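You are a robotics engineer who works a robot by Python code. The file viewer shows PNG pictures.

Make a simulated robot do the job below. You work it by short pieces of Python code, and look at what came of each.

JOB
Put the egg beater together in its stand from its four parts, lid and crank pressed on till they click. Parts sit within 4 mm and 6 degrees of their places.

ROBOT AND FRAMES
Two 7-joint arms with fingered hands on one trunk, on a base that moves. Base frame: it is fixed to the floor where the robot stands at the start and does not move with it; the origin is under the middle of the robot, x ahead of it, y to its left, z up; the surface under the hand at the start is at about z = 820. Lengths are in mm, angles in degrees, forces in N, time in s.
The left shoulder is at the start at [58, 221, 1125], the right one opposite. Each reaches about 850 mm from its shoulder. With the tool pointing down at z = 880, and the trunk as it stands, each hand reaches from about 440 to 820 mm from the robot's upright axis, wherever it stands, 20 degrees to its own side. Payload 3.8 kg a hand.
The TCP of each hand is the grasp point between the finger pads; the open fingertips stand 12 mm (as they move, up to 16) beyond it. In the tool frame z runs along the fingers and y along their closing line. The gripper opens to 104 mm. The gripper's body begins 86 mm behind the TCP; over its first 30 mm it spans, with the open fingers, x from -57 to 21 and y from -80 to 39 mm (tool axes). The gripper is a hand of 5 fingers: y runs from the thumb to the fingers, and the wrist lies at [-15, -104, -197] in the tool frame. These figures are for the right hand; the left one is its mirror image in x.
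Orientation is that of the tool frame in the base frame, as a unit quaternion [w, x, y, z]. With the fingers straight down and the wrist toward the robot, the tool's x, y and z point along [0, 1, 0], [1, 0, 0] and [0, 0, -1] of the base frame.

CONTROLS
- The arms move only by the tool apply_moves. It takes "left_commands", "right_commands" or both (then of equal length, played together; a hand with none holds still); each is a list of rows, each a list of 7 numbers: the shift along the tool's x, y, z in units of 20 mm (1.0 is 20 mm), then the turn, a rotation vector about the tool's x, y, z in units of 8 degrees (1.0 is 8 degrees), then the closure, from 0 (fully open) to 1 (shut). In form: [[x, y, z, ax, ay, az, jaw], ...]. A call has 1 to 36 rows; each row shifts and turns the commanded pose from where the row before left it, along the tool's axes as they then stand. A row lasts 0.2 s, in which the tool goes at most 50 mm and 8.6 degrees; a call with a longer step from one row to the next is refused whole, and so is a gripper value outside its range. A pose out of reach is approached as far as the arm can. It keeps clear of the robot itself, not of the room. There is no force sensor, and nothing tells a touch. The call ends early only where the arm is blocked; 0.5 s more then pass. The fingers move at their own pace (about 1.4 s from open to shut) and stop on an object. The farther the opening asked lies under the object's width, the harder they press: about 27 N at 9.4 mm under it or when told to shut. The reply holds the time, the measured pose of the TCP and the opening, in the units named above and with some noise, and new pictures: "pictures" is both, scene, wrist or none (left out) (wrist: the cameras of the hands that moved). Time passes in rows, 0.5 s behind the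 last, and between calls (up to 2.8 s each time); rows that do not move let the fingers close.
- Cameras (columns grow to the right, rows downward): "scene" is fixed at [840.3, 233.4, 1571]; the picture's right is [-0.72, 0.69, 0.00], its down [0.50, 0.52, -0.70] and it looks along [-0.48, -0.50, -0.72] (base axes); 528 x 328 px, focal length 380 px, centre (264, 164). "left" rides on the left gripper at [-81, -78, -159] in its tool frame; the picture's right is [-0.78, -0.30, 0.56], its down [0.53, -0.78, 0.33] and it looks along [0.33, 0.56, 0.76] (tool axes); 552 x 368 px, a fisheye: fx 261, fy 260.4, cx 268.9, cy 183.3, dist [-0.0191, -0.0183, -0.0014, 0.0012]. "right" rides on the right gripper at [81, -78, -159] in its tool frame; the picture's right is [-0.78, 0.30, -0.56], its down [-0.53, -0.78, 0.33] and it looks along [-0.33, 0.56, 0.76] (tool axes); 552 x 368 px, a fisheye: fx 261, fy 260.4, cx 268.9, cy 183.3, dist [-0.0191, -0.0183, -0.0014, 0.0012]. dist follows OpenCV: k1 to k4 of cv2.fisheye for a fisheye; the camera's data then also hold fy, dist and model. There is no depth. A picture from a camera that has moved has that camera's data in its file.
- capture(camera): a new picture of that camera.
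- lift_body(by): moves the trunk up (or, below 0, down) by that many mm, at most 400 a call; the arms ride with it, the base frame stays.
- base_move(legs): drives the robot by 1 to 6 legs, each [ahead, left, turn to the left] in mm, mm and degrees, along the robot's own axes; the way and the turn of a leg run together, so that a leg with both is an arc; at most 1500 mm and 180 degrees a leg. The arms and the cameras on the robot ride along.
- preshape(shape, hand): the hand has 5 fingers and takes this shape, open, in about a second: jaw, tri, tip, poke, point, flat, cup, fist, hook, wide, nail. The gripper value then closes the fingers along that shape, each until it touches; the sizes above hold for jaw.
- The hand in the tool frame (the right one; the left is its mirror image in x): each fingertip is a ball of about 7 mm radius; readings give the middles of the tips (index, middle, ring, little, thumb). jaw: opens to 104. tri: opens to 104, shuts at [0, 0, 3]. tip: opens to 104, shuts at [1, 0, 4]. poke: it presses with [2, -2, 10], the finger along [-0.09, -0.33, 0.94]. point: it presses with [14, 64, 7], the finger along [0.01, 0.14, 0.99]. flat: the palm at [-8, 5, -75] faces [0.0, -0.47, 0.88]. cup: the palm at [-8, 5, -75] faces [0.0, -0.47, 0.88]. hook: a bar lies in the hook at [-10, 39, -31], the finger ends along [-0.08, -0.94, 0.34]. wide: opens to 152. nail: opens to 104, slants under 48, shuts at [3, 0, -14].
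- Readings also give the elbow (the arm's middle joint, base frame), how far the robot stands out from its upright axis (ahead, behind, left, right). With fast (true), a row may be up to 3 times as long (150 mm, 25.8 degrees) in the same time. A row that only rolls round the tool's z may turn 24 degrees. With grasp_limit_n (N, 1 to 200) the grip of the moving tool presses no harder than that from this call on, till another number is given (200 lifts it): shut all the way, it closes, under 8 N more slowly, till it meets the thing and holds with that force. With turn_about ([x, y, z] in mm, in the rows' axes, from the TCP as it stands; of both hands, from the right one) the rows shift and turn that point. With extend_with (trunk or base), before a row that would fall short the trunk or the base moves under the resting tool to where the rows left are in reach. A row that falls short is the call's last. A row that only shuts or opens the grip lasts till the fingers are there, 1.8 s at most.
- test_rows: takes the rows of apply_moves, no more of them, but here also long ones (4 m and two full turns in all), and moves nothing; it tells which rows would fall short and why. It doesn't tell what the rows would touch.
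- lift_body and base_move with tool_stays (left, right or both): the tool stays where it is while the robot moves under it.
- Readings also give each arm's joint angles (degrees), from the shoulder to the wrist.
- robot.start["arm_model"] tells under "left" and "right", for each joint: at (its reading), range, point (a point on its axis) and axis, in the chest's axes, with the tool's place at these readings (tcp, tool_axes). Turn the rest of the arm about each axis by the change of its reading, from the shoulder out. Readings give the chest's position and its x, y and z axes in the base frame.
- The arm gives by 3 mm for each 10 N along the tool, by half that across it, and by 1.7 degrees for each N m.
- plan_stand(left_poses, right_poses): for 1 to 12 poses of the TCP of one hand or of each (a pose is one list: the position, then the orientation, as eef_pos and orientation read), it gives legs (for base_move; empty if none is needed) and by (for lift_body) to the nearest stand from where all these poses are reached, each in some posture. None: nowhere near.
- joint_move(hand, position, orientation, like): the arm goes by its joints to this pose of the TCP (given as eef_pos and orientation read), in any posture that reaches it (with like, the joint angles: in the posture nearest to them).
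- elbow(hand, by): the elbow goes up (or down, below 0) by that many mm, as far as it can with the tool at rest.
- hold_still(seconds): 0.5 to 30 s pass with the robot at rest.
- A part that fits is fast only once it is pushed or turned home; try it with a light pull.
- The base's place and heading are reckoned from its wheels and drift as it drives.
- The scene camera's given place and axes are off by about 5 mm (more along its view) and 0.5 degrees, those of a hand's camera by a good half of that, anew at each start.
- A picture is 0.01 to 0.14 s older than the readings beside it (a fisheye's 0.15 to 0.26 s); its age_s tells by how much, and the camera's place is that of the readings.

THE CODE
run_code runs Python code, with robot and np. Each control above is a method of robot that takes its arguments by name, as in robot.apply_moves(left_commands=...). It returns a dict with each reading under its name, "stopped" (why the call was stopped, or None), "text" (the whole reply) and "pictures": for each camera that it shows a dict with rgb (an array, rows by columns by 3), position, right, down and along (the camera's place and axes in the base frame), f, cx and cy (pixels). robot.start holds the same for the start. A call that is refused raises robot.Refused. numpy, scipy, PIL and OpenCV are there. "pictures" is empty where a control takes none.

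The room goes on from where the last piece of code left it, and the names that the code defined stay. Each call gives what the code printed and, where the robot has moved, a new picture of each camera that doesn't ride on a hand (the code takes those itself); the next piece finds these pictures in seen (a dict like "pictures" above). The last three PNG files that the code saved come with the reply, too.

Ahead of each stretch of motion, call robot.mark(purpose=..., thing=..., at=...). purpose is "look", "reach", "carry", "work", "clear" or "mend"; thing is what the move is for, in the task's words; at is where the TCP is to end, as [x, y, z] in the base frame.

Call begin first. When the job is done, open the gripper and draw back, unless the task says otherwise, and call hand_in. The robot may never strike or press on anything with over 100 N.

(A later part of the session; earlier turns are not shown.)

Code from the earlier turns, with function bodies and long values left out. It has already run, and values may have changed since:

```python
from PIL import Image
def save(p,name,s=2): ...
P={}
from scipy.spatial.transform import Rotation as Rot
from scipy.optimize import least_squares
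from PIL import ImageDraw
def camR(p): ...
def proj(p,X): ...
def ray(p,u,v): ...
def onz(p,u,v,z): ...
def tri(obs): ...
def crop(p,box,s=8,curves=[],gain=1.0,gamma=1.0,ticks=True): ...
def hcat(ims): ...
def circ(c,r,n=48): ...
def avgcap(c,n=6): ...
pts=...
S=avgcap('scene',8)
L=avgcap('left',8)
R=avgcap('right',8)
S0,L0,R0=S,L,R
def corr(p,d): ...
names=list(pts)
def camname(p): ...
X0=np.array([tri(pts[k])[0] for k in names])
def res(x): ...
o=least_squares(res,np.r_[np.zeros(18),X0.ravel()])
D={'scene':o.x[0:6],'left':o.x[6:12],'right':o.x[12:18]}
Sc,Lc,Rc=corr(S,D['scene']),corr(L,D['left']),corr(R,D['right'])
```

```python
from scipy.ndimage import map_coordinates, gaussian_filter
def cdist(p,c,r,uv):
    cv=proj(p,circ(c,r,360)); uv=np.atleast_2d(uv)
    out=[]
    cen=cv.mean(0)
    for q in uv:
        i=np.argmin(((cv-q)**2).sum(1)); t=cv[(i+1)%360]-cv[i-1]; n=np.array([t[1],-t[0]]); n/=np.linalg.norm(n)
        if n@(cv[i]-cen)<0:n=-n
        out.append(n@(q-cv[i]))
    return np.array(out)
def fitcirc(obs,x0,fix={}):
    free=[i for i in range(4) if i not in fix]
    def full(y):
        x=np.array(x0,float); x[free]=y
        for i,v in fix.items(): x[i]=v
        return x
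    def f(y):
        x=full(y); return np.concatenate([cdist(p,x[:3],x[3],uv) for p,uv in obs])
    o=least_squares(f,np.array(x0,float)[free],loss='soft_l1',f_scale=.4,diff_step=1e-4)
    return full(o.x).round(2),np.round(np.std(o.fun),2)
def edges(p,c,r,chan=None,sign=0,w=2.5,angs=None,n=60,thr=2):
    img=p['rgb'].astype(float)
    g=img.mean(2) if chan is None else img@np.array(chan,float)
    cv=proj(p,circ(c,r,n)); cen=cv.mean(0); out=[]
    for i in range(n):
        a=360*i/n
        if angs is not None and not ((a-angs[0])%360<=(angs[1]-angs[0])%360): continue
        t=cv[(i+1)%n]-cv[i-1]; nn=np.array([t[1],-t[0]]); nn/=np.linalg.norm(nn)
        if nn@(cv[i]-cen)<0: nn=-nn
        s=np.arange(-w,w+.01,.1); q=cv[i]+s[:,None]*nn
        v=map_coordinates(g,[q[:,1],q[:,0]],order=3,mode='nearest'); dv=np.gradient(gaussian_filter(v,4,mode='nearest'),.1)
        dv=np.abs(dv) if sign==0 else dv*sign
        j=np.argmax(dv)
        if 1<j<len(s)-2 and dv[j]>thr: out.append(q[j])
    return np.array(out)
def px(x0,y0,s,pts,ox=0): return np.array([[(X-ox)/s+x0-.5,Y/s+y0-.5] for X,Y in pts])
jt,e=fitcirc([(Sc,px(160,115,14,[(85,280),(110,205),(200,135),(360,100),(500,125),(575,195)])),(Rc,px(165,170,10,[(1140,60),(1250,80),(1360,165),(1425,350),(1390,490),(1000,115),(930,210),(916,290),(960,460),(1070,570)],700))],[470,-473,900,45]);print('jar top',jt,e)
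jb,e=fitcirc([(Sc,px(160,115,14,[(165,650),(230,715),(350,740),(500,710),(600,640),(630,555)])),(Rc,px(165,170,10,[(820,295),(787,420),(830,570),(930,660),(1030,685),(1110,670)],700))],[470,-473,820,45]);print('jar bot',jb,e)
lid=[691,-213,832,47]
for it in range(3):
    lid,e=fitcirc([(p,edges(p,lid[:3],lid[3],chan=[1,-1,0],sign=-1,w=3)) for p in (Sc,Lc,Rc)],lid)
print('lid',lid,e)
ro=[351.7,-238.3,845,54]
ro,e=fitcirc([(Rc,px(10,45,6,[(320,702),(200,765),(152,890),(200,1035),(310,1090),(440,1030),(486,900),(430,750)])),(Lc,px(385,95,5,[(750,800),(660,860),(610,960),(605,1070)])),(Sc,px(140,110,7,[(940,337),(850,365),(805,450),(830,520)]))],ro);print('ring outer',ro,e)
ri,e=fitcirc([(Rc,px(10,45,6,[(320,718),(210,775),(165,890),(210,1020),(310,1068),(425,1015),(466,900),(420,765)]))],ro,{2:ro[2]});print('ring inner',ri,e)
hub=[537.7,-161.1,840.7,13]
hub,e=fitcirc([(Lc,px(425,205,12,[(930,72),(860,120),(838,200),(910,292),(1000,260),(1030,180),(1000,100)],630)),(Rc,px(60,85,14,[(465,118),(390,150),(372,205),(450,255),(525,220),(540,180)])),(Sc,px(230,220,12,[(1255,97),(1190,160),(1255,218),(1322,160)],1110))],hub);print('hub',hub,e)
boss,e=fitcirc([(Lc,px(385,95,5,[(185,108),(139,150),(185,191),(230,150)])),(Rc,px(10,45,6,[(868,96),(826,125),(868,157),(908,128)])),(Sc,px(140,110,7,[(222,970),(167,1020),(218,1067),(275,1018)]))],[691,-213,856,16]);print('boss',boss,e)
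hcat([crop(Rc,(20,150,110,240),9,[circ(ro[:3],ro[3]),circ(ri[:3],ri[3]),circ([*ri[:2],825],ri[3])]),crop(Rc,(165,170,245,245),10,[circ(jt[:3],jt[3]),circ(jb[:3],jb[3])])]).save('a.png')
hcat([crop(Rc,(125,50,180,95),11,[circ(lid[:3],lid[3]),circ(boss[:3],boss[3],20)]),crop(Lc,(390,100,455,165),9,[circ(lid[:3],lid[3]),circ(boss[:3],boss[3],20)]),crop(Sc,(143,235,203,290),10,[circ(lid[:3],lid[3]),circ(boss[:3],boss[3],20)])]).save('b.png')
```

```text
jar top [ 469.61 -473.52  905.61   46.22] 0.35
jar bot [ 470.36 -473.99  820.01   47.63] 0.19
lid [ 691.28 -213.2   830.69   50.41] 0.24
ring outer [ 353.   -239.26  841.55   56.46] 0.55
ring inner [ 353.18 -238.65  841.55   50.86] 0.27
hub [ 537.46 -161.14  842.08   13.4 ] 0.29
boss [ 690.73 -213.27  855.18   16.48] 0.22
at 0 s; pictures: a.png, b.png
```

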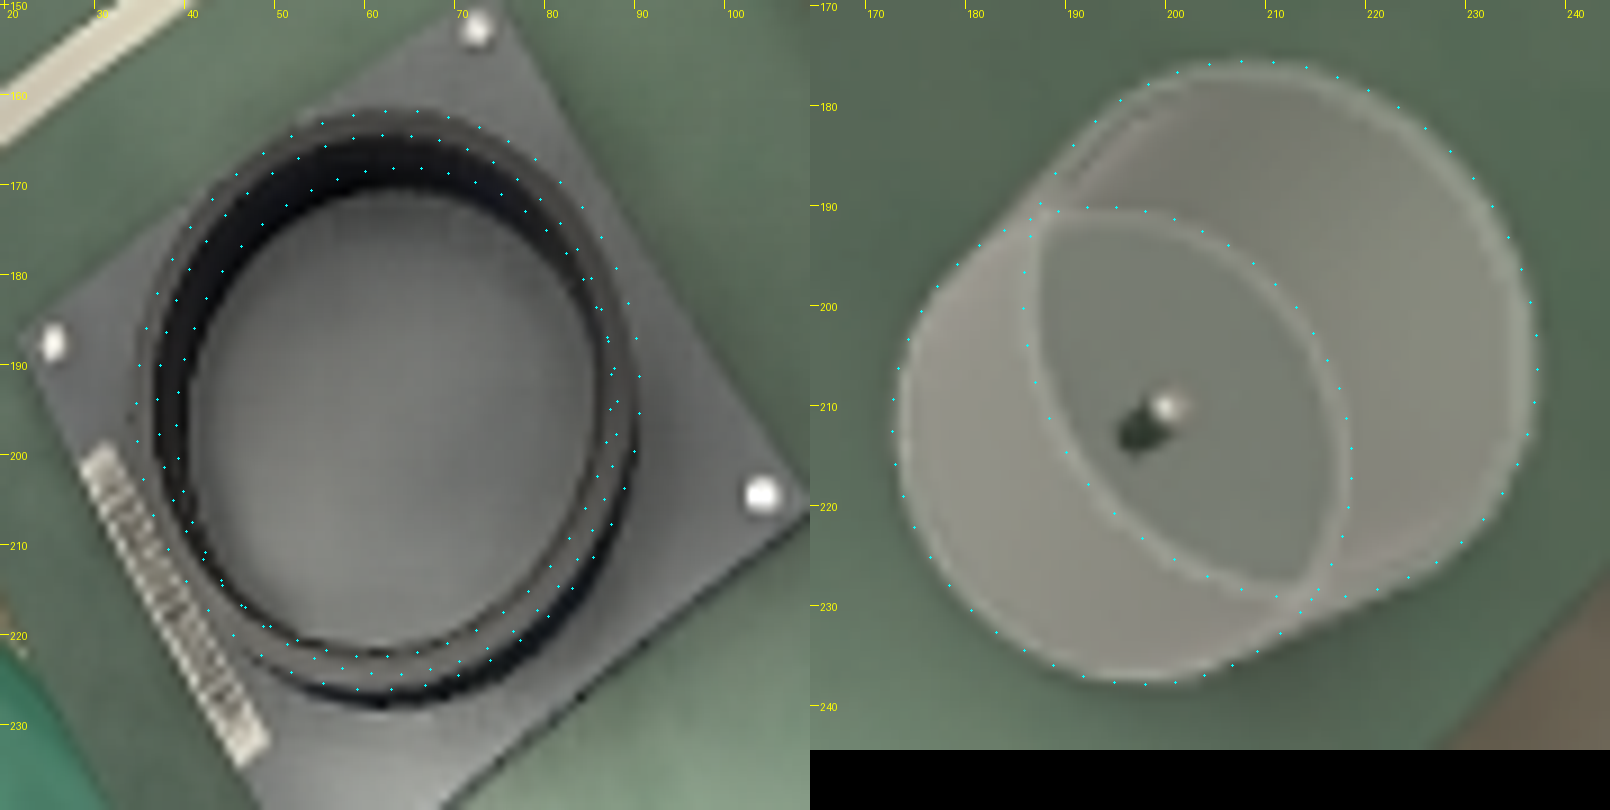

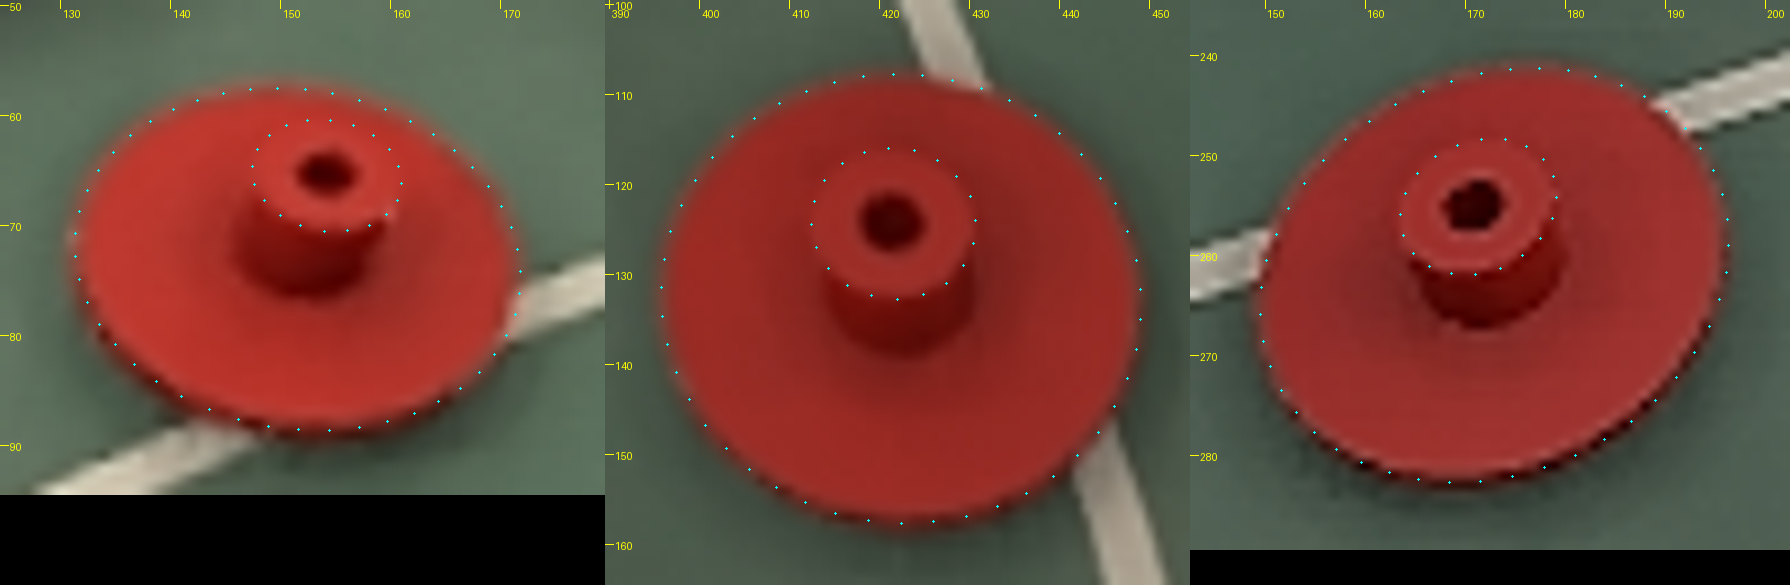

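```python
state=robot.start
def q2R(q): return Rot.from_quat([q[1],q[2],q[3],q[0]]).as_matrix()
def R2q(M): q=Rot.from_matrix(M).as_quat(); return [q[3],q[0],q[1],q[2]]
Rd=np.array([[0,1,0],[1,0,0],[0,0,-1.]]).T
def Ryaw(a): return Rot.from_euler('z',a,degrees=True).as_matrix()@Rd
AM=robot.start['arm_model']
def fk(h,q,st=None):
    st=st or state
    m=AM[h]; Rm=np.eye(3); t=np.zeros(3); J=[]
    for i in range(7):
        a=np.array(m['axis'][i]); a/=np.linalg.norm(a); p=np.array(m['point'][i])
        J.append(Rm@p+t)
        Ri=Rot.from_rotvec(a*np.radians(q[i]-m['at'][i])).as_matrix()
        t=t+Rm@(p-Ri@p); Rm=Rm@Ri
    C=np.array(st['chest axes']).T; c=np.array(st['chest position'])
    return C@(Rm@np.array(m['tcp'])+t)+c, C@Rm@np.array(m['tool_axes']).T, np.array(J)@C.T+c
def ik(h,pos,Rt,q0,margin=0):
    rg=np.array(AM[h]['range'])
    def f(q):
        p,M,_=fk(h,q); return np.r_[p-pos,np.degrees(Rot.from_matrix(M@Rt.T).as_rotvec())*5,(q-q0)*.01]
    o=least_squares(f,np.clip(q0,rg[:,0]+margin+.01,rg[:,1]-margin-.01),bounds=(rg[:,0]+margin,rg[:,1]-margin))
    return o.x,np.linalg.norm(o.fun[:6])
print(fk('right',state['right_joint angles'])[:2])
def rows_between(p0,R0,p1,R1,jaw,n=1):
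    rows=[];pp,RR=np.array(p0,float),R0
    rv=Rot.from_matrix(R0.T@R1).as_rotvec()
    for i in range(1,n+1):
        p=np.array(p0)+(np.array(p1)-np.array(p0))*i/n; Rn=R0@Rot.from_rotvec(rv*i/n).as_matrix()
        rows.append([*(RR.T@(p-pp)/20),*(np.degrees(Rot.from_matrix(RR.T@Rn).as_rotvec())/8),jaw]); pp,RR=p,Rn
    return [[float(v) for v in r] for r in rows]
T={'jar':(470,-474,885),'jarup':(470,-474,950),'st':(353,-239,890),'stup':(353,-239,1045),'beat':(516,-285,945),'beatup':(516,-285,1045),'lid':(691,-213,845),'crank':(537,-161,833)}
q0=np.array(state['right_joint angles'])
for yaw in [-30,0,20,40,60,80,100]:
    print('yaw',yaw)
    for k,p in T.items():
        q,e=ik('right',np.array(p,float),Ryaw(yaw),q0,3); print('   ',k,q.round(0),round(e,1))
```

```text
(array([ 365.34209701, -471.58024099, 1130.69112711]), array([[-8.02907819e-04,  1.00001474e+00,  1.11174651e-03],
       [ 9.99999061e-01,  7.54318755e-04, -1.14600109e-03],
       [-1.14270557e-03,  1.11086448e-03, -1.00001440e+00]]))
yaw -30
    jar [  5.  51.  21. 116.  36. -87.  34.] 0.0
    jarup [ 11.  59.  21. 116.  43. -93.  36.] 0.0
    st [  41.   60.  -38.  141.   37. -112.   84.] 52.2
    stup [ 112.   72.  -71.  141.   81. -112.   92.] 27.1
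    beat [  41.   38.  -15.  120.   20. -112.   50.] 0.0
    beatup [  74.   55.  -39.  116.   49. -112.   65.] 0.0
    lid [ 58.  12. -26.  69.   1. -85.  46.] 0.0
    crank [  37.   20.  -32.  110.   -1. -104.   58.] 0.0
yaw 0
    jar [  4.  50.  27. 109.  56. -80.  -2.] 0.0
    jarup [ 10.  56.  28. 109.  61. -87.   2.] 0.0
    st [  11.   24.    6.  141.   27. -109.   16.] 56.7
    stup [  52.   63.   -6.  141.   76. -112.   52.] 30.4
    beat [ 35.  43.  -6. 120.  40. -97.  25.] 0.0
    beatup [-22. 111.  45. 116.  86. -64.  45.] 0.0
    lid [ 55.  16. -20.  73.  18. -76.  14.] 0.0
    crank [ 32.  25. -24. 114.  16. -89.  31.] 0.0
yaw 20
    jar [  9.  51.  27. 101.  68. -84. -25.] 0.0
    jarup [ 15.  57.  26. 101.  72. -90. -21.] 0.0
    st [   8.   18.   16.  141.   40. -108.   -7.] 39.7
    stup [  38.   53.   10.  141.   78. -112.   28.] 17.1
    beat [ 35.  44.  -3. 115.  54. -92.   4.] 0.0
    beatup [  53.   43.   -5.  111.   58. -106.    7.] 0.0
    lid [ 56.  17. -17.  68.  32. -74. -11.] 0.0
    crank [ 31.  28. -20. 112.  31. -83.  10.] 0.0
yaw 40
    jar [ 18.  51.  22.  91.  77. -92. -47.] 0.0
    jarup [ 25.  56.  21.  91.  80. -97. -42.] 0.0
    st [ -0.  34.  20. 141.  63. -97. -15.] 14.1
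    stup [ 25.  63.  20. 140.  93. -97.   9.] 0.0
    beat [ 38.  43.  -1. 108.  65. -95. -18.] 0.0
    beatup [  55.   41.   -4.  104.   68. -107.  -13.] 0.0
    lid [ 62.  16. -14.  57.  43. -77. -37.] 0.0
    crank [ 33.  28. -17. 106.  46. -82. -13.] 0.0
yaw 60
    jar [  30.   51.   15.   80.   80. -103.  -67.] 0.0
    jarup [  38.   53.   13.   80.   81. -109.  -61.] 0.0
    st [ -2.  45.  20. 137.  79. -90. -29.] 0.0
    stup [  33.   55.   14.  133.   99. -104.   -9.] 0.0
    beat [  43.   39.   -2.   99.   73. -102.  -38.] 0.0
    beatup [  60.   38.   -4.   95.   76. -112.  -31.] 0.0
    lid [ 72.  12.  -9.  37.  47. -83. -64.] 0.0
    crank [ 37.  26. -15.  98.  57. -87. -35.] 0.0
yaw 80
    jar [  42.   52.    4.   69.   82. -112.  -85.] 0.0
    jarup [  50.   60.   -7.   69.   93. -112.  -80.] 0.0
    st [  7.  45.  13. 130.  87. -99. -45.] 0.0
    stup [  40.   50.    8.  126.  105. -112.  -25.] 0.0
    beat [  50.   35.   -4.   89.   76. -112.  -57.] 0.0
    beatup [  68.   44.  -17.   85.   90. -112.  -48.] 0.0
    lid [ 86.  10.  -8.  11.  47. -85. -90.] 15.6
    crank [ 43.  23. -15.  88.  64. -96. -56.] 0.0
yaw 100
    jar [  59.   60.  -29.   59.   98. -112. -104.] 0.0
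    jarup [  78.   67.  -52.   59.  110. -112. -101.] 0.0
    st [  17.   43.    6.  123.   91. -110.  -60.] 0.0
    stup [  48.   55.   -4.  119.  115. -112.  -41.] 0.0
    beat [  61.   43.  -23.   79.   91. -112.  -73.] 0.0
    beatup [  82.   48.  -40.   74.  106. -112.  -68.] 0.0
    lid [  87.   11.  -28.   11.   65.  -92. -105.] 43.1
    crank [  50.   20.  -17.   77.   67. -106.  -75.] 0.0
at 0 s; pictures: none, as the robot has not moved
```

```python
from scipy.interpolate import CubicSpline, PchipInterpolator
def meas(n=6,h='right'):
    rs=[robot.capture(camera='scene') for i in range(n)]
    ps=np.array([r[h+'_eef_pos'] for r in rs]); Rs=Rot.from_matrix([q2R(r[h+'_orientation']) for r in rs])
    return ps.mean(0),Rs.mean().as_matrix(),ps.std(0),rs[-1]
r=robot.capture(camera='scene'); print(r.keys()); print(r['text'])
```

```text
dict_keys(['stopped', 'text', 'taken', 'pictures'])
taken
at 0 s; pictures: none, as the robot has not moved
```

```python
for i in range(4):
    p=robot.capture(camera='right')['pictures']['right']; print(p['position'],p['right'],p['along'])
print(state['right_eef_pos'],state['right_orientation'])
CMD={'p':np.array(state['right_eef_pos'],float),'R':Ryaw(0),'jaw':0.0}
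def path_poses(wps,vmax=35,wmax=7.5,acc=12):
    # wps: list of (pos,R,jaw); smooth curve through them with eased speed
    Pp=np.array([CMD['p']]+[np.array(w[0],float) for w in wps]); Rs=[CMD['R']]+[w[1] for w in wps]; Js=np.array([CMD['jaw']]+[w[2] for w in wps])
    rv=np.array([np.degrees(Rot.from_matrix(M@Rs[0].T).as_rotvec()) for M in Rs])
    d=np.maximum(np.linalg.norm(np.diff(Pp,axis=0),axis=1),np.linalg.norm(np.diff(rv,axis=0),axis=1)*vmax/wmax); d=np.maximum(d,1e-3)
    u=np.r_[0,np.cumsum(d)]; f=PchipInterpolator(u,np.c_[Pp,rv,Js])
    uu=np.linspace(0,u[-1],600); Y=f(uu)
    ds=np.maximum(np.linalg.norm(np.diff(Y[:,:3],axis=0),axis=1),np.linalg.norm(np.diff(Y[:,3:6],axis=0),axis=1)*vmax/wmax)+1e-9
    s=np.r_[0,np.cumsum(ds)]; Ls=s[-1]
    n=1
    while True:
        v=np.array([min(vmax,acc*(i+1),acc*(n-i)) for i in range(n)],float)
        if v.sum()>=Ls-1e-6: break
        n+=1
    ss=np.cumsum(v)/v.sum()*Ls; Y=f(np.interp(ss,s,uu))
    return [(y[:3],Rot.from_rotvec(np.radians(y[3:6])).as_matrix()@Rs[0],float(np.clip(y[6],0,1))) for y in Y]
def to_rows(poses):
    rows=[];pp,RR=CMD['p'],CMD['R']
    for p,Rn,j in poses:
        rows.append([float(v) for v in [*(RR.T@(p-pp)/20),*(np.degrees(Rot.from_matrix(RR.T@Rn).as_rotvec())/8),j]]); pp,RR=p,Rn
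    return rows
LOG=[]
def show(r):
    global state
    state=r
    p=np.array(r['right_eef_pos']); M=q2R(r['right_orientation'])
    print('t',r['time'],'stop',r['stopped'],'pos',p,'err',(p-CMD['p']).round(1),'rot err',np.degrees(Rot.from_matrix(M@CMD['R'].T).as_rotvec()).round(2),'gap',r['right_finger_gap'])
    print('  tips',r['right_fingertips'],'q',r['right_joint angles'],'chest',r['chest position'],r['robot x, y, heading'])
    LOG.append((dict(CMD),r))
def play(poses,**kw):
    rows=to_rows(poses)
    r=robot.apply_moves(right_commands=rows,**kw)
    CMD['p'],CMD['R'],CMD['jaw']=np.array(poses[-1][0],float),poses[-1][1],poses[-1][2]
    show(r); return r
def go(wps,vmax=35,wmax=7.5,acc=12,**kw): return play(path_poses(wps,vmax,wmax,acc),**kw)
def test(wps,**kw):
    ps=path_poses(wps,**kw)
    r=robot.test_rows(right_commands=to_rows(ps)); print(len(ps),r['text'])
test([((470,-473.7,945),Ryaw(52),0),((470,-473.7,885),Ryaw(52),0),((470,-473.7,935),Ryaw(52),0),((353,-239,935),Ryaw(60),0),((353,-239,888),Ryaw(60),0),((353,-239,1050),Ryaw(60),0)])
```

```text
[ 286.6 -389.1 1288.7] [ 0.2974 -0.7761  0.556 ] [ 0.5558 -0.3328 -0.7618]
[ 286.6 -389.1 1288.7] [ 0.2974 -0.7761  0.556 ] [ 0.5558 -0.3328 -0.7618]
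[ 286.6 -389.1 1288.7] [ 0.2974 -0.7761  0.556 ] [ 0.5558 -0.3328 -0.7618]
[ 286.6 -389.1 1288.7] [ 0.2974 -0.7761  0.556 ] [ 0.5558 -0.3328 -0.7618]
[364.7, -471.9, 1129.2] [0.0, 0.707, 0.707, 0.0]
27 every row is in reach
right fingertips at the last pose, as now bent (base frame): [[377.0, -185.0, 1048.0], [393.0, -193.0, 1047.0], [407.0, -201.0, 1051.0], [419.0, -211.0, 1070.0], [324.0, -289.0, 1049.0]]
at 0 s; pictures: scene
```

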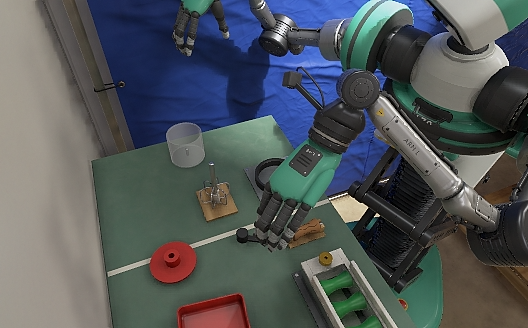

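```python
robot.mark(purpose='reach',thing='jar of the egg beater',at=[470,-474,885])
r=robot.preshape(shape='tri',hand='right'); show(r)
r=go([((462,-473.7,1000),Ryaw(45),0),((470,-473.7,945),Ryaw(52),0)])
R1=avgcap('right',6); R1['cam']='right'
print({k:v for k,v in R1.items() if k!='rgb'})
Rc1=corr(R1,D['right'])
crop(Rc1,(0,0,552,368),3,[circ(jt[:3],jt[3]),circ(jb[:3],jb[3])],ticks=False).save('a.png')
```

```text
t 0.9 stop None pos [ 364.7 -471.9 1129.2] err [0. 0. 0.] rot err [0. 0. 0.] gap 102.3
  tips [[8.1, 58.5, 2.7], [-9.1, 58.9, 4.1], [-24.7, -7.7, -49.9], [-35.8, -9.1, -54.9], [-0.1, -59.4, 1.2]] q [19.7, 68.9, 46.5, 113.5, 78.8, -113.3, 8.3] chest [18.6, -0.7, 1131.1] [1.0, -0.7, 0.1]
t 3.5 stop None pos [ 471.7 -473.2  947.7] err [1.7 0.5 2.7] rot err [ 0.15  0.07 -0.28] gap 102.3
  tips [[8.1, 58.5, 2.7], [-9.1, 58.9, 4.1], [-24.8, -7.3, -55.7], [-36.1, -7.7, -60.6], [0.2, -60.6, 1.9]] q [25.9, 71.9, 4.8, 84.6, 100.7, -88.1, -53.9] chest [19.1, -0.5, 1130.4] [1.0, -0.7, 0.1]
{'position': array([ 359.8, -484.9, 1105.8]), 'right': array([ 0.7943, -0.2504,  0.5535]), 'down': array([-0.0634, -0.9403, -0.3344]), 'along': array([ 0.6042,  0.2305, -0.7628]), 'f': 261.0, 'cx': 268.9, 'cy': 183.3, 'fy': 260.4, 'dist': array([-0.0191, -0.0183, -0.0014,  0.0012]), 'model': 'fisheye', 'age_s': 0.176, 'cam': 'right'}
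at 3 s; pictures: scene, a.png
```

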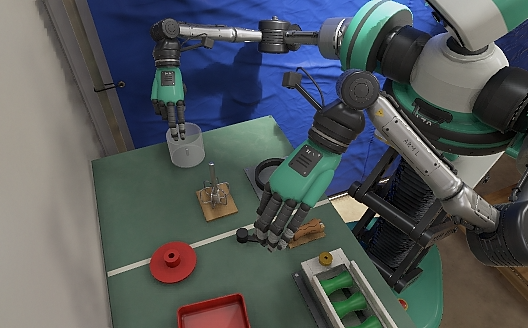

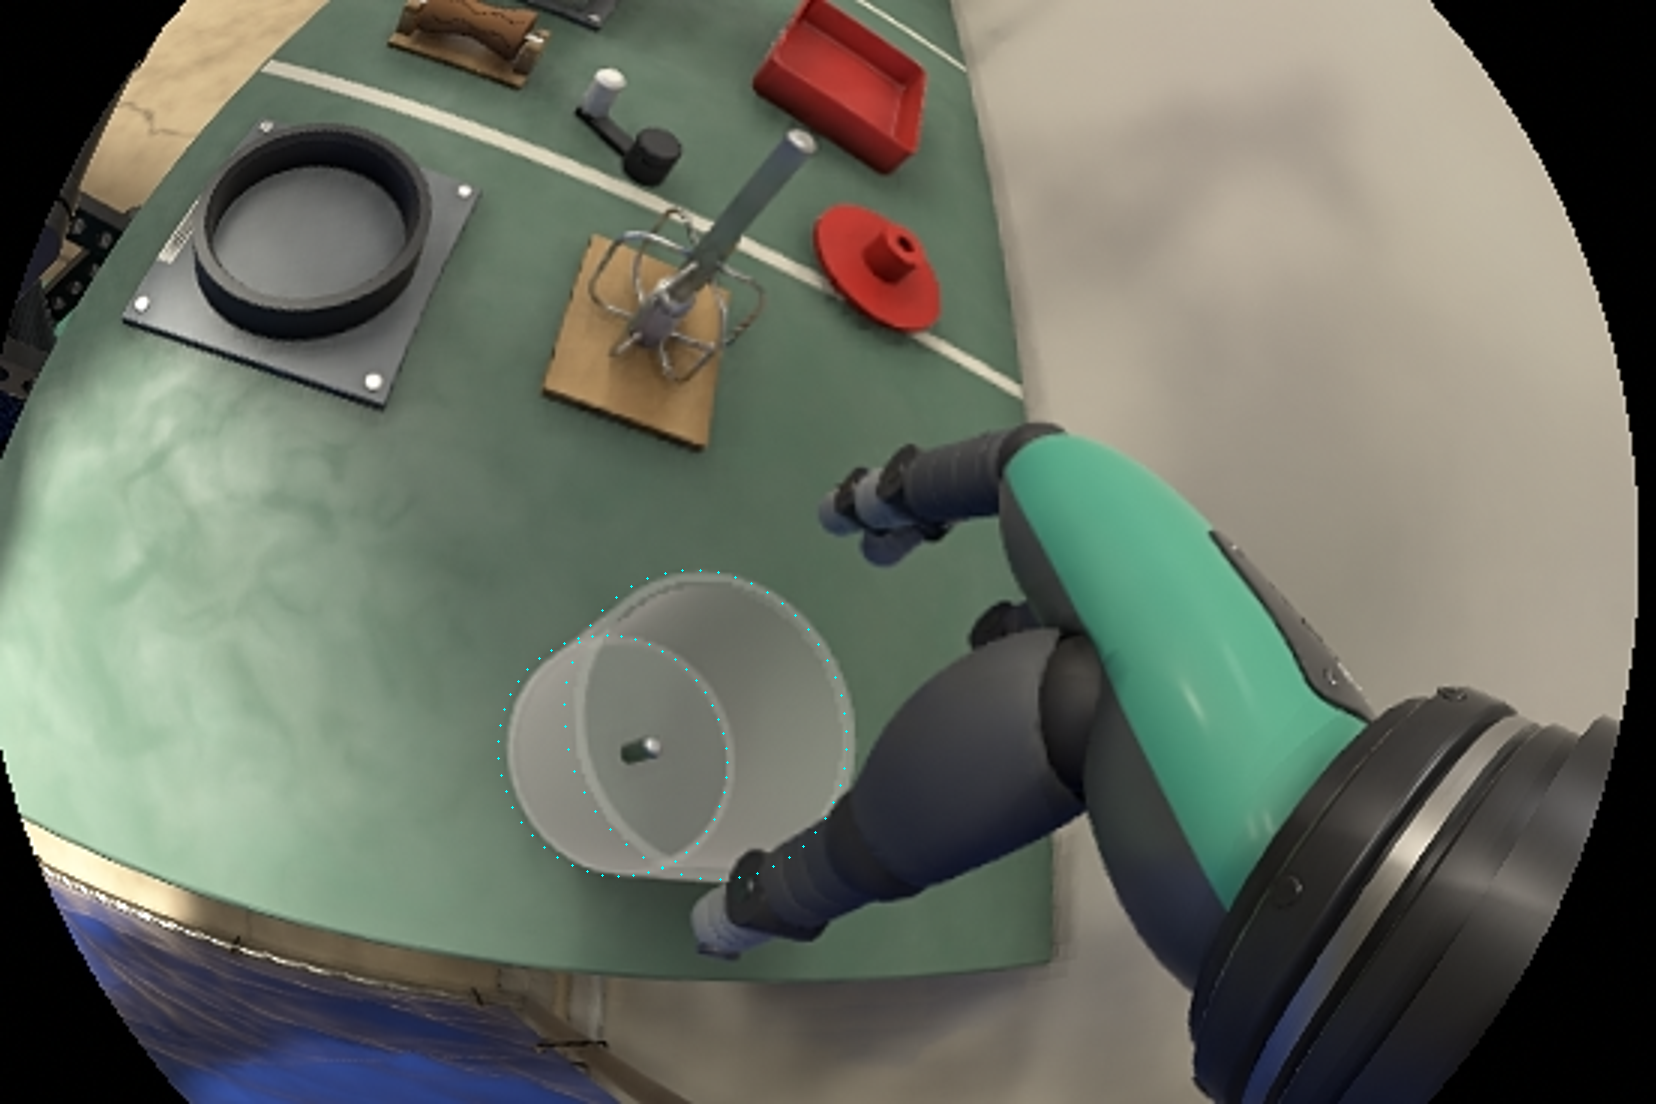

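```python
crop(R1,(35,30,170,145),11).save('a.png')
crop(R1,(175,15,320,155),9).save('b.png')
crop(R1,(160,183,295,300),10).save('c.png')
```

```text
at 3 s; pictures: a.png, b.png, c.png
```

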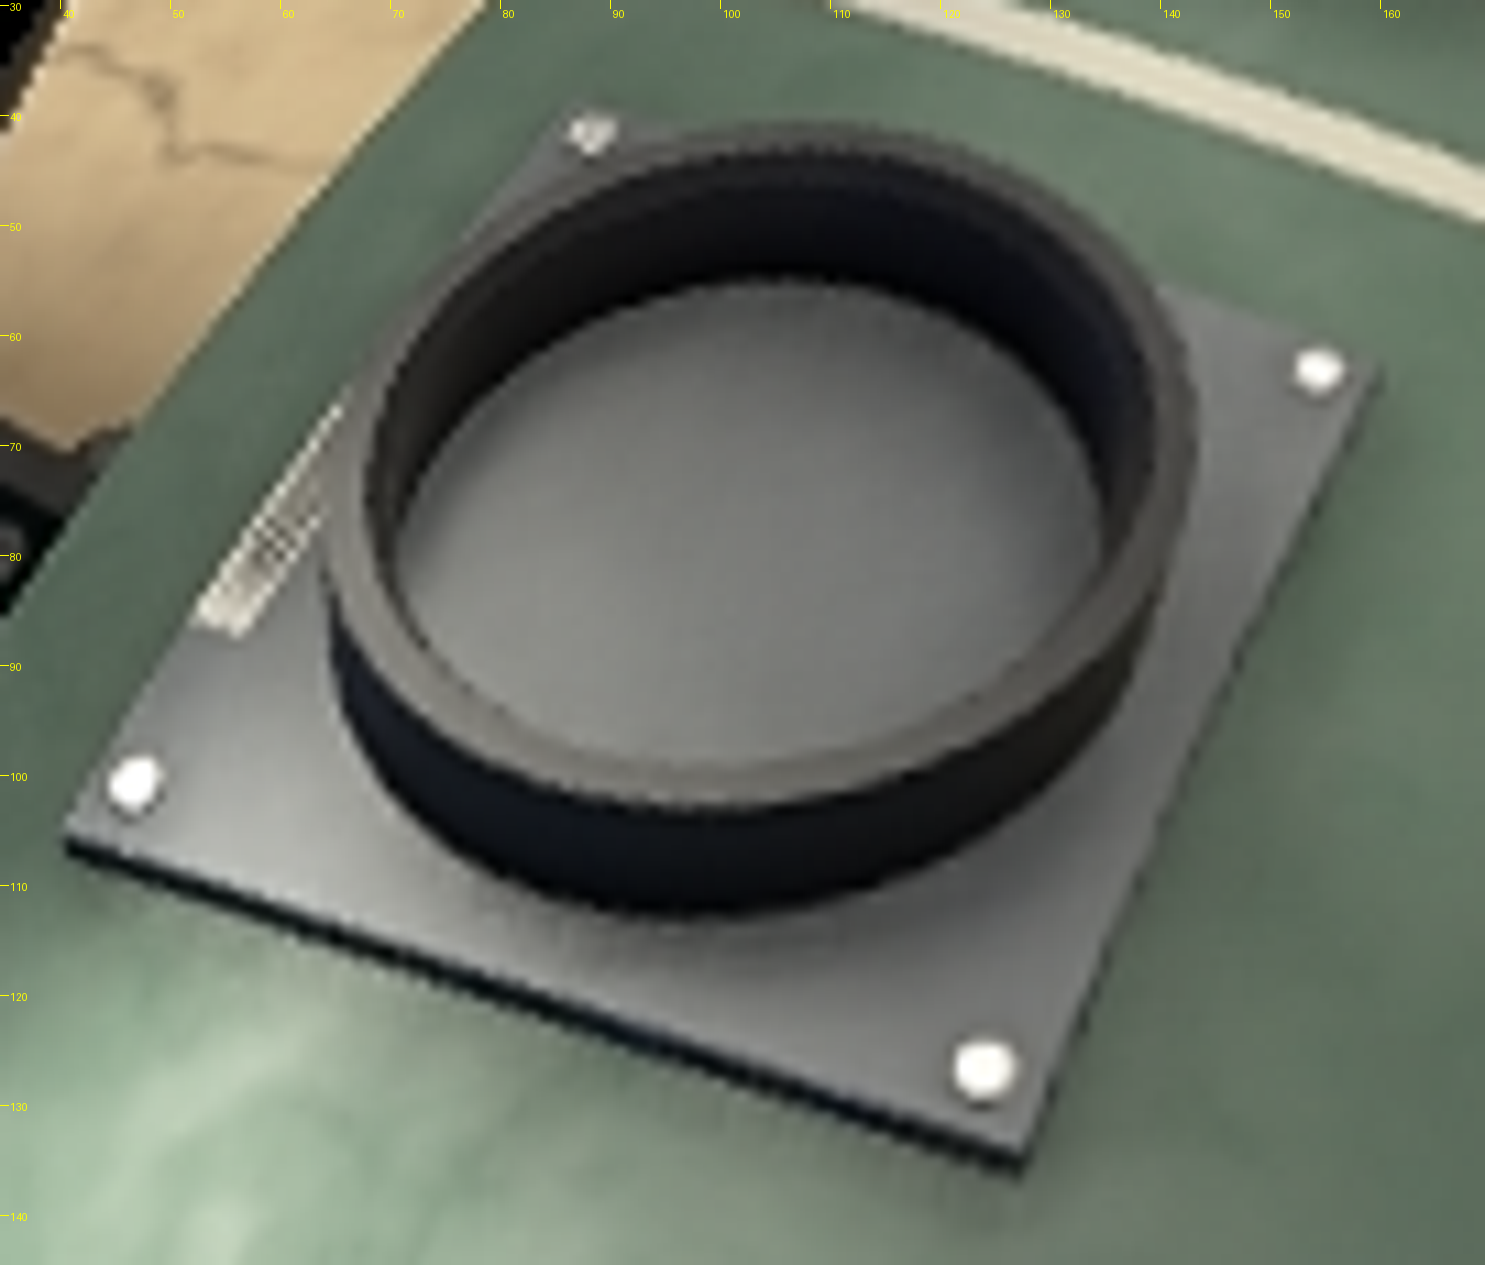

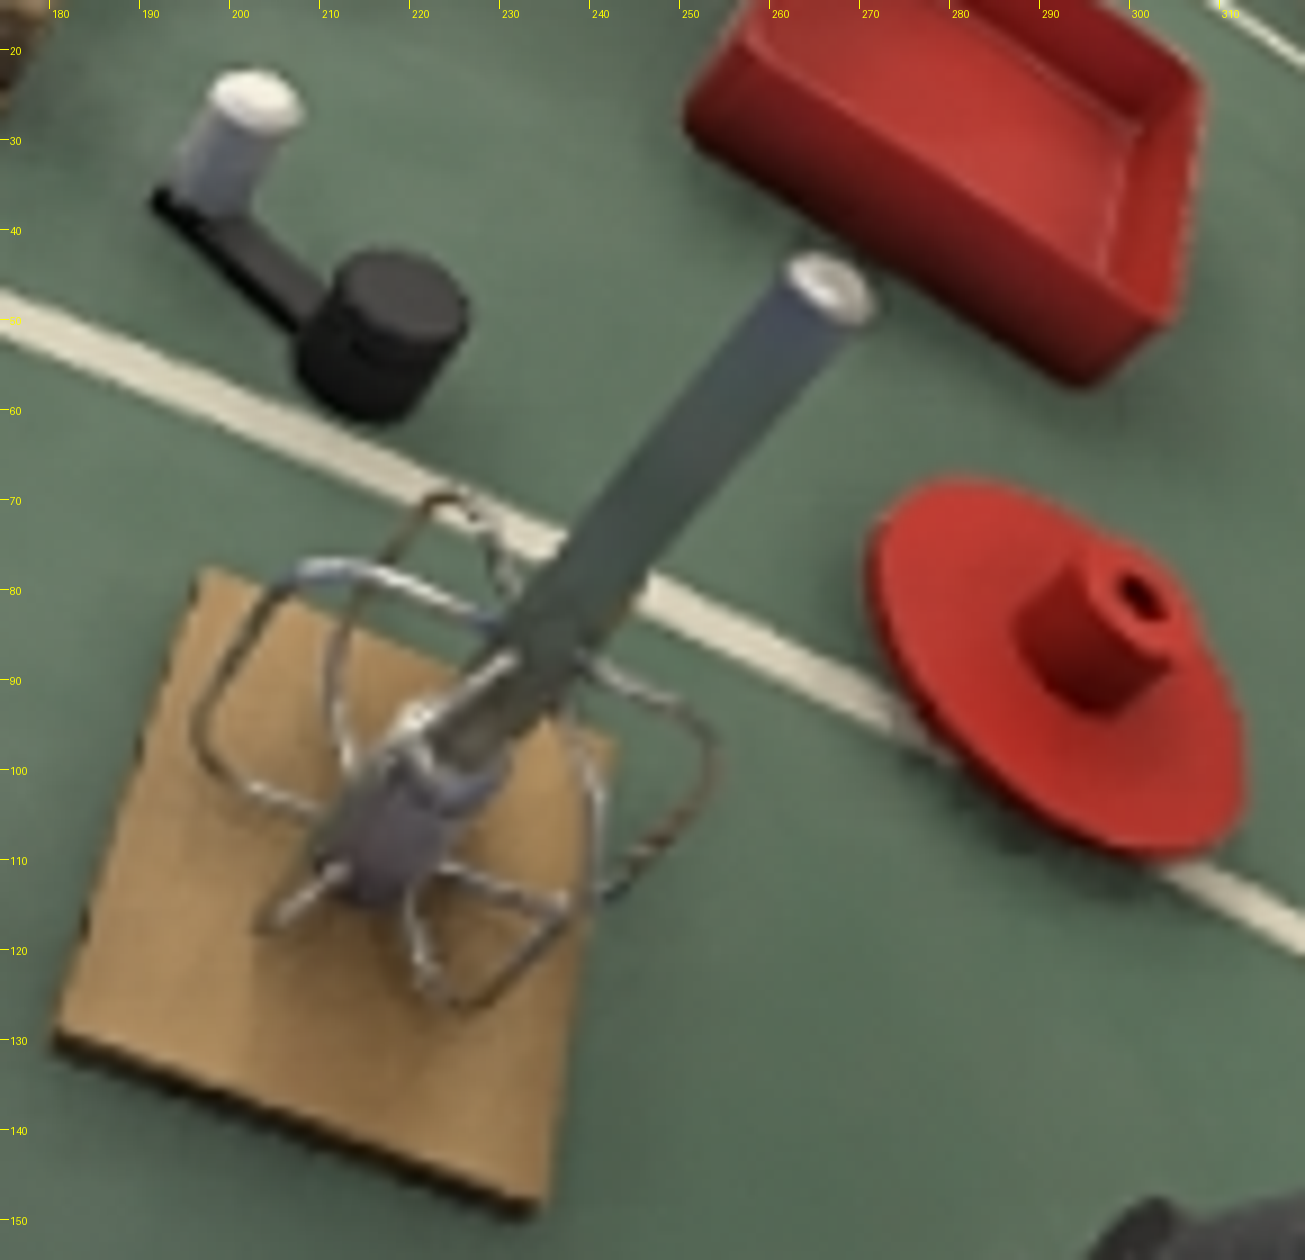

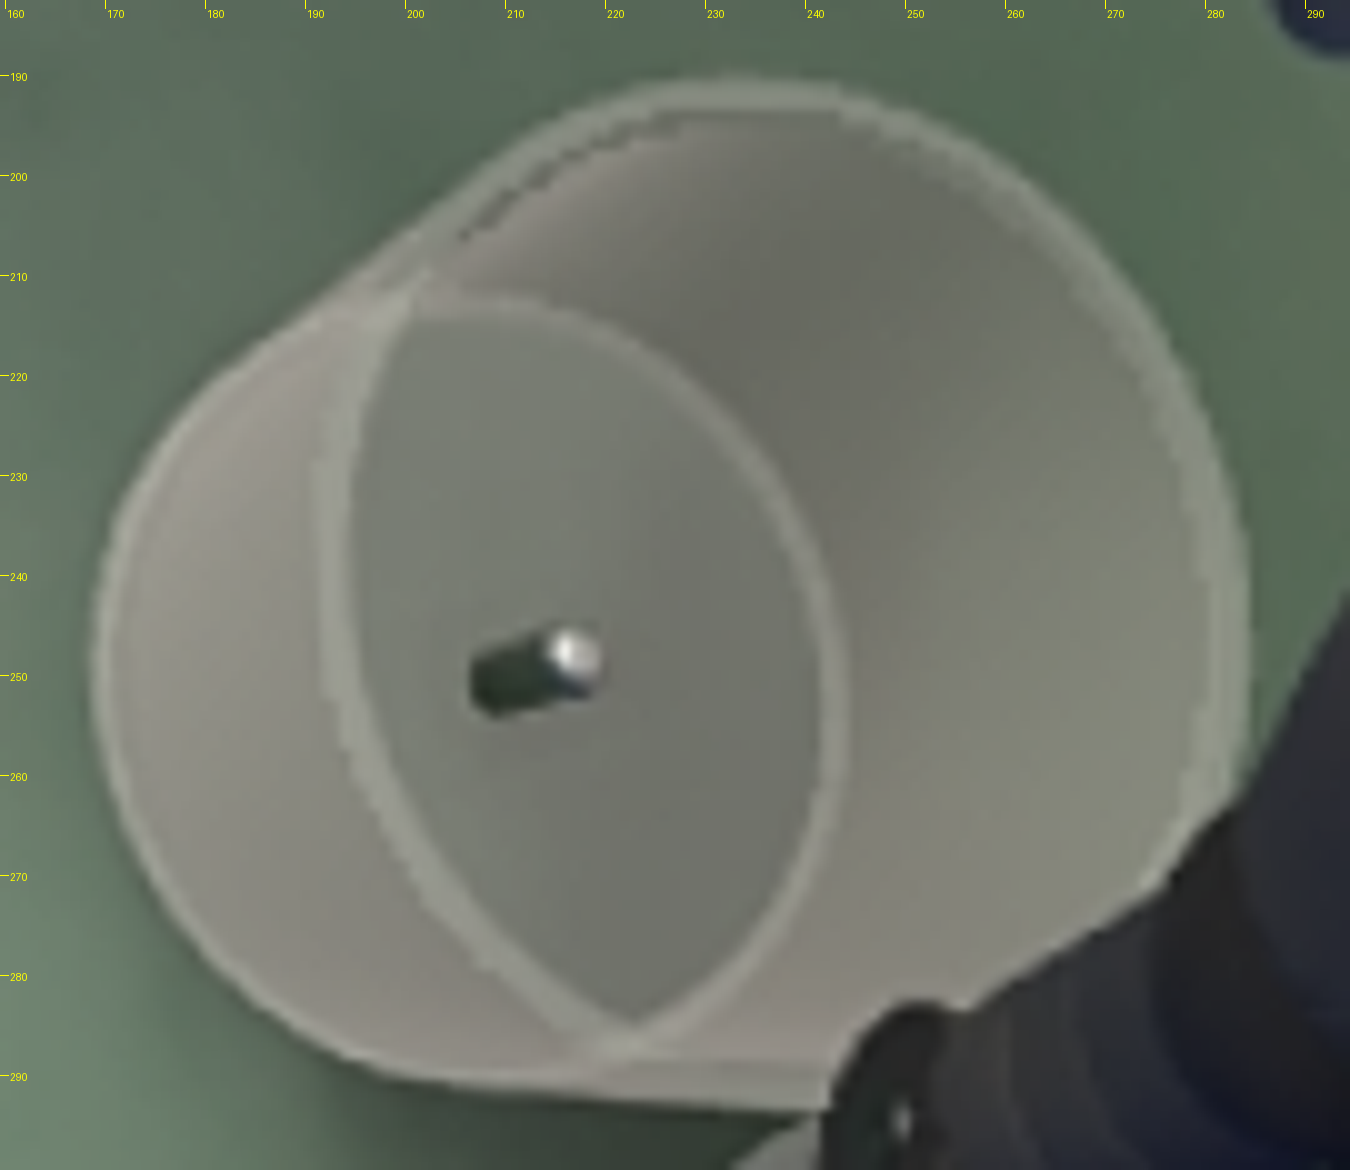

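```python
def cdist(p,c,r,uv):
    cv=proj(p,circ(c,r,240)); uv=np.atleast_2d(uv); cen=cv.mean(0)
    i=np.argmin(((cv[None]-uv[:,None])**2).sum(2),1)
    t=cv[(i+1)%240]-cv[i-1]; n=np.c_[t[:,1],-t[:,0]]; n/=np.linalg.norm(n,axis=1)[:,None]
    n*=np.sign((n*(cv[i]-cen)).sum(1))[:,None]
    return (n*(uv-cv[i])).sum(1)
IM={'S0':S0,'L0':L0,'R0':R0,'R1':R1}
V={}   # named scalars
PO=[];CO=[];PRI=[]
def val(v,e): return np.array([v[k] if isinstance(k,str) else (k(v) if callable(k) else k) for k in e],float)
def addpt(name,X,z=None):
    for a,x in zip('xyz',X): V[name+a]=float(x)
    if z: V.pop(name+'z'); V.setdefault(z,float(X[2]))
    PT[name]=(name+'x',name+'y',z or name+'z')
PT={}
for k,X in zip(names,o.x[18:].reshape(-1,3)):
    if k in('pin','pinb'): continue
    addpt(k,X,'screwz' if k[0]=='s' and k[1].isdigit() else ('woodz' if k[0]=='w' else None))
    for p,u,v in pts[k]: PO.append(({'scene':'S0','left':'L0','right':'R0'}[camname(p)],PT[k],(u,v),.35))
V.update(jarx=470,jary=-473.7,jartop=905,jarbot=820,jarr=46.3,pinz=846,stx=352.5,sty=-238.7,ringz=842,ringro=56.4,ringri=50.8,ringrb=48,platez=824,lidz=831,lidr=50.3,hubr=13.4)
PT['pin']=('jarx','jary','pinz')
PO+=[('S0',PT['pin'],(186.4,148.8),.4),('R0',PT['pin'],(200.3,210.2),.4)]
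def P1(im,k,x0,y0,s,X,Y,sig=.3,ox=0): PO.append((im,PT[k],tuple(px(x0,y0,s,[(X,Y)],ox)[0]),sig))
for k,X,Y in [('s2',593,133),('s1',1319,369),('s4',135,783),('s3',984,1068)]: P1('R1',k,35,30,11,X,Y,.2)
for k,X,Y,sg in [('knob',256,99,.3),('hub',401,293,.3),('shaft',830,287,.3),('lidhole',1141,596,.3),('wB',202,566,.5),('wA',618,740,.6),('wC',53,1024,.5),('wD',545,1202,.5)]: P1('R1',k,175,15,9,X,Y,sg)
P1('R1','pin',160,183,10,574,658,.4)
JT=('jarx','jary','jartop','jarr');JB=('jarx','jary','jarbot','jarr')
RO=('stx','sty','ringz','ringro');RI=('stx','sty','ringz','ringri');RB=('stx','sty','platez','ringrb');ROB=('stx','sty','platez','ringro')
LD=('lidholex','lidholey','lidz','lidr')
CO+=[('S0',JT,px(160,115,14,[(85,280),(110,205),(200,135),(360,100),(500,125),(575,195)]),.5),
('R0',JT,px(165,170,10,[(1140,60),(1250,80),(1360,165),(1425,350),(1390,490),(1000,115),(930,210),(916,290),(960,460),(1070,570)],700),.5),
('S0',JB,px(160,115,14,[(165,650),(230,715),(350,740),(500,710),(600,640),(630,555)]),.6),
('R0',JB,px(165,170,10,[(820,295),(787,420),(830,570),(930,660),(1030,685),(1110,670)],700),.5),
('R1',JT,px(160,183,10,[(740,75),(600,100),(900,103),(1100,240),(1210,420),(1251,660),(315,540),(335,720),(420,905),(520,1010)]),.4),
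('R1',JB,px(160,183,10,[(200,392),(110,520),(90,670),(130,840),(230,980),(370,1070)]),.4),
('R1',RI,px(35,30,11,[(810,147),(600,187),(450,300),(363,510),(1000,195),(1120,310),(1155,450),(1110,585),(700,762),(420,650)]),.4),
('R1',RO,px(35,30,11,[(810,121),(1000,158),(1150,280),(1197,450),(1140,610),(950,750),(700,809),(500,770),(370,665)]),.4),
('R1',ROB,px(35,30,11,[(690,921),(500,880),(380,790),(900,880),(1050,785)]),.4),
('R1',RB,px(35,30,11,[(800,281),(620,320),(480,420),(410,520),(960,322),(1070,420),(1102,520)]),.4),
('R0',RI,px(10,45,6,[(320,718),(210,775),(165,890),(210,1020),(310,1068),(425,1015),(466,900),(420,765)]),.5),
('R0',RB,px(20,150,9,[(395,188),(280,230),(205,340),(188,430),(500,220),(575,320),(595,410)]),.4),
]
for nm,p in (('S0',Sc),('L0',Lc),('R0',Rc)): CO.append((nm,LD,edges(p,lid[:3],lid[3],chan=[1,-1,0],sign=-1,w=3,n=16),.6))
E={}
def cam(nm): 
    p=IM[nm]; return corr(p,D[p['cam']]+E.get(nm,np.zeros(6)))
def BA(sig_img=(.4,.4,.4,.07,.07,.07),verbose=True):
    keys=list(V); ims=[n for n in IM if IM[n]['cam']!='scene']
    x0=np.r_[D['scene'],D['left'],D['right'],np.concatenate([E.get(n,np.zeros(6)) for n in ims]),[V[k] for k in keys]]
    def unpack(x):
        d={'scene':x[:6],'left':x[6:12],'right':x[12:18]}; e={n:x[18+6*i:24+6*i] for i,n in enumerate(ims)}
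        return d,e,dict(zip(keys,x[18+6*len(ims):]))
    def f(x):
        d,e,v=unpack(x); C={n:corr(IM[n],d[IM[n]['cam']]+e.get(n,np.zeros(6))) for n in IM}; r=[]
        for n,ex,uv,sg in PO: r.append((proj(C[n],val(v,ex))[0]-uv)/sg)
        for n,ex,uv,sg in CO:
            c=val(v,ex); r.append(cdist(C[n],c[:3],c[3],uv)/sg)
        r.append(d['scene']/[4,4,7,.4,.4,.4]); r.append(d['left']/[2.2,2.2,3,.25,.25,.25]); r.append(d['right']/[2.2,2.2,3,.25,.25,.25])
        for n in ims: r.append(e[n]/sig_img)
        for fn,sg in PRI: r.append(np.atleast_1d(fn(v))/sg)
        return np.concatenate(r)
    def jac(x):
        f0=f(x); J=np.zeros((len(f0),len(x)))
        for i in range(len(x)):
            y=x.copy(); y[i]+=.003; J[:,i]=(f(y)-f0)/.003
        return J
    oo=least_squares(f,x0,jac=jac,loss='soft_l1',f_scale=2,max_nfev=8)
    d,e,v=unpack(oo.x); D.update(d);E.update(e);V.update(v)
    sd=np.sqrt(np.diag(np.linalg.pinv(oo.jac.T@oo.jac))); _,_,sv=unpack(sd)
    print('rms',np.sqrt(np.mean(oo.fun**2)).round(2))
    if verbose:
        for k in D: print(k,D[k].round(2))
        for k in E: print(k,E[k].round(2))
        print(', '.join(f'{k} {V[k]:.1f}±{sv[k]:.1f}' for k in keys))
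import time;t0=time.time();BA();print(time.time()-t0)
```

```text
rms 2.93
scene [-0.32 -0.7  -0.82  0.2  -0.17 -0.21]
left [-0.18 -0.5  -0.11  0.18 -0.08  0.21]
right [-0.63  0.34  0.12  0.1   0.04 -0.18]
L0 [0. 0. 0. 0. 0. 0.]
R0 [0. 0. 0. 0. 0. 0.]
R1 [0. 0. 0. 0. 0. 0.]
shaftx 516.1±1.1, shafty -285.1±1.1, shaftz 960.1±2.3, lidholex 691.1±1.6, lidholey -213.0±1.4, lidholez 855.8±2.7, hubx 537.7±1.3, huby -161.1±1.4, hubz 840.7±2.7, knobx 506.1±1.3, knoby -121.0±1.5, knobz 852.6±2.8, wAx 571.2±1.4, wAy -253.0±1.4, woodz 825.9±2.7, wBx 496.6±1.2, wBy -224.4±1.3, wCx 461.4±1.2, wCy -317.7±1.2, wDx 536.3±1.3, wDy -344.8±1.2, s1x 428.7±1.2, s1y -203.8±1.3, screwz 825.3±2.6, s2x 317.1±1.4, s2y -161.1±1.6, s3x 386.5±1.2, s3y -315.0±1.1, s4x 274.5±1.4, s4y -273.5±1.3, jarx 470.0±1.1, jary -473.7±1.1, jartop 905.0±2.7, jarbot 820.0±3.2, jarr 46.3±0.4, pinz 846.0±3.2, stx 352.5±1.2, sty -238.7±1.3, ringz 842.0±2.8, ringro 56.4±0.7, ringri 50.8±0.4, ringrb 48.0±0.6, platez 824.0±2.8, lidz 831.0±2.8, lidr 50.3±0.3, hubr 13.4±0.0
1.0251474380493164
at 3 s; pictures: none, as the robot has not moved
```

```python
def BA(sig_img=(.4,.4,.4,.07,.07,.07),verbose=True,only=None):
    keys=list(V); ims=[n for n in IM if IM[n]['cam']!='scene']
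    x=np.r_[D['scene'],D['left'],D['right'],np.concatenate([E.get(n,np.zeros(6)) for n in ims]),[V[k] for k in keys]]
    def unpack(x):
        d={'scene':x[:6],'left':x[6:12],'right':x[12:18]}; e={n:x[18+6*i:24+6*i] for i,n in enumerate(ims)}
        return d,e,dict(zip(keys,x[18+6*len(ims):]))
    def f(x):
        d,e,v=unpack(x); C={n:corr(IM[n],d[IM[n]['cam']]+e.get(n,np.zeros(6))) for n in IM}; r=[]
        for n,ex,uv,sg in PO: r.append((proj(C[n],val(v,ex))[0]-uv)/sg)
        for n,ex,uv,sg in CO:
            c=val(v,ex); r.append(cdist(C[n],c[:3],c[3],uv)/sg)
        r.append(d['scene']/[4,4,7,.4,.4,.4]); r.append(d['left']/[2.2,2.2,3,.25,.25,.25]); r.append(d['right']/[2.2,2.2,3,.25,.25,.25])
        for n in ims: r.append(e[n]/sig_img)
        for fn,sg in PRI: r.append(np.atleast_1d(fn(v))/sg)
        return np.concatenate(r)
    for it in range(6):
        f0=f(x); J=np.zeros((len(f0),len(x)))
        for i in range(len(x)):
            y=x.copy(); y[i]+=1e-4; J[:,i]=(f(y)-f0)/1e-4
        J=np.clip(J,-200,200)
        w=1/np.sqrt(1+(f0/2.5)**2) if it else np.ones(len(f0))
        H=J.T@(J*w[:,None])+1e-4*np.eye(len(x)); dx=-np.linalg.solve(H,J.T@(w*f0)); x=x+dx
        if np.abs(dx).max()<.02: break
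    d,e,v=unpack(x); D.update(d);E.update(e);V.update(v)
    _,_,sv=unpack(np.sqrt(np.diag(np.linalg.inv(H))))
    f0=f(x); print('rms',np.sqrt(np.mean(f0**2)).round(2),'max',np.abs(f0).max().round(1))
    if verbose:
        for k in D: print(k,D[k].round(2))
        for k in E: print(k,E[k].round(2))
    print(', '.join(f'{k} {V[k]:.1f}±{sv[k]:.1f}' for k in (only or keys)))
BA()
```

```text
rms 0.63 max 2.7
scene [ 0.51  0.38 -2.54  0.24 -0.2  -0.43]
left [-0.73 -0.53  0.88  0.14 -0.15  0.2 ]
right [-2.78 -2.71 -0.6  -0.02  0.1  -0.25]
L0 [-0.02 -0.02  0.02  0.01 -0.01  0.01]
R0 [ 0.03 -0.08  0.12 -0.02  0.07  0.03]
R1 [-0.12  0.   -0.13  0.02 -0.06 -0.05]
shaftx 517.1±1.1, shafty -283.3±1.0, shaftz 960.5±2.1, lidholex 691.9±1.6, lidholey -211.5±1.3, lidholez 855.4±2.5, hubx 538.0±1.2, huby -159.4±1.3, hubz 841.7±2.5, knobx 507.1±1.3, knoby -119.7±1.4, knobz 852.3±2.5, wAx 572.0±1.3, wAy -251.1±1.2, woodz 826.4±2.5, wBx 497.3±1.2, wBy -222.8±1.2, wCx 462.2±1.1, wCy -315.6±1.1, wDx 537.1±1.2, wDy -343.1±1.1, s1x 429.9±1.1, s1y -202.2±1.2, screwz 826.3±2.5, s2x 318.9±1.2, s2y -159.7±1.3, s3x 387.3±1.0, s3y -313.3±1.0, s4x 276.2±1.2, s4y -271.0±1.2, jarx 471.1±1.1, jary -472.0±1.1, jartop 904.6±2.5, jarbot 819.9±2.9, jarr 47.2±0.3, pinz 846.7±2.8, stx 353.4±1.1, sty -237.2±1.2, ringz 847.1±2.4, ringro 56.1±0.3, ringri 50.4±0.3, ringrb 47.0±0.4, platez 826.0±2.5, lidz 830.7±2.6, lidr 50.3±0.3, hubr 13.4±100.0
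at 3 s; pictures: none, as the robot has not moved
```

```python
OFF=np.array([1.7,.5,2.7])
def tgt(p): return np.array(p,float)-OFF
r=go([(tgt((471.2,-472.0,886)),Ryaw(52),0)],vmax=25,acc=10)
r=play([(CMD['p'],CMD['R'],1.0)],grasp_limit_n=18)
R2=avgcap('right',4); R2['cam']='right'; IM['R2']=R2; st2=state
crop(cam('R2'),(0,0,552,368),3,[circ(val(V,JT)[:3],V['jarr']),circ(val(V,JB)[:3],V['jarr'])],ticks=False).save('a.png')
```

```text
t 4.9 stop None pos [ 469.1 -472.3  886.7] err [-0.4  0.2  3.4] rot err [ 0.    0.   -0.43] gap 102.2
  tips [[8.5, 59.7, 1.5], [-9.1, 58.9, 4.1], [-24.8, -7.3, -55.7], [-36.1, -7.7, -60.6], [0.5, -62.8, 1.3]] q [17.8, 67.9, 7.2, 84.6, 97.8, -83.2, -57.9] chest [18.5, 0.8, 1129.6] [1.0, -0.7, 0.1]
t 5.6 stop None pos [ 470.9 -471.4  885.4] err [1.4 1.1 2.1] rot err [ 0.15  0.07 -0.17] gap 99.0
  tips [[8.4, 59.9, 1.2], [-8.6, 51.3, 4.6], [-24.8, -7.3, -55.7], [-36.1, -7.7, -60.6], [0.2, -64.2, -0.5]] q [17.8, 67.9, 7.2, 84.6, 97.9, -83.1, -57.9] chest [18.9, 1.0, 1129.5] [1.0, -0.6, 0.1]
at 6 s; pictures: scene, a.png
```

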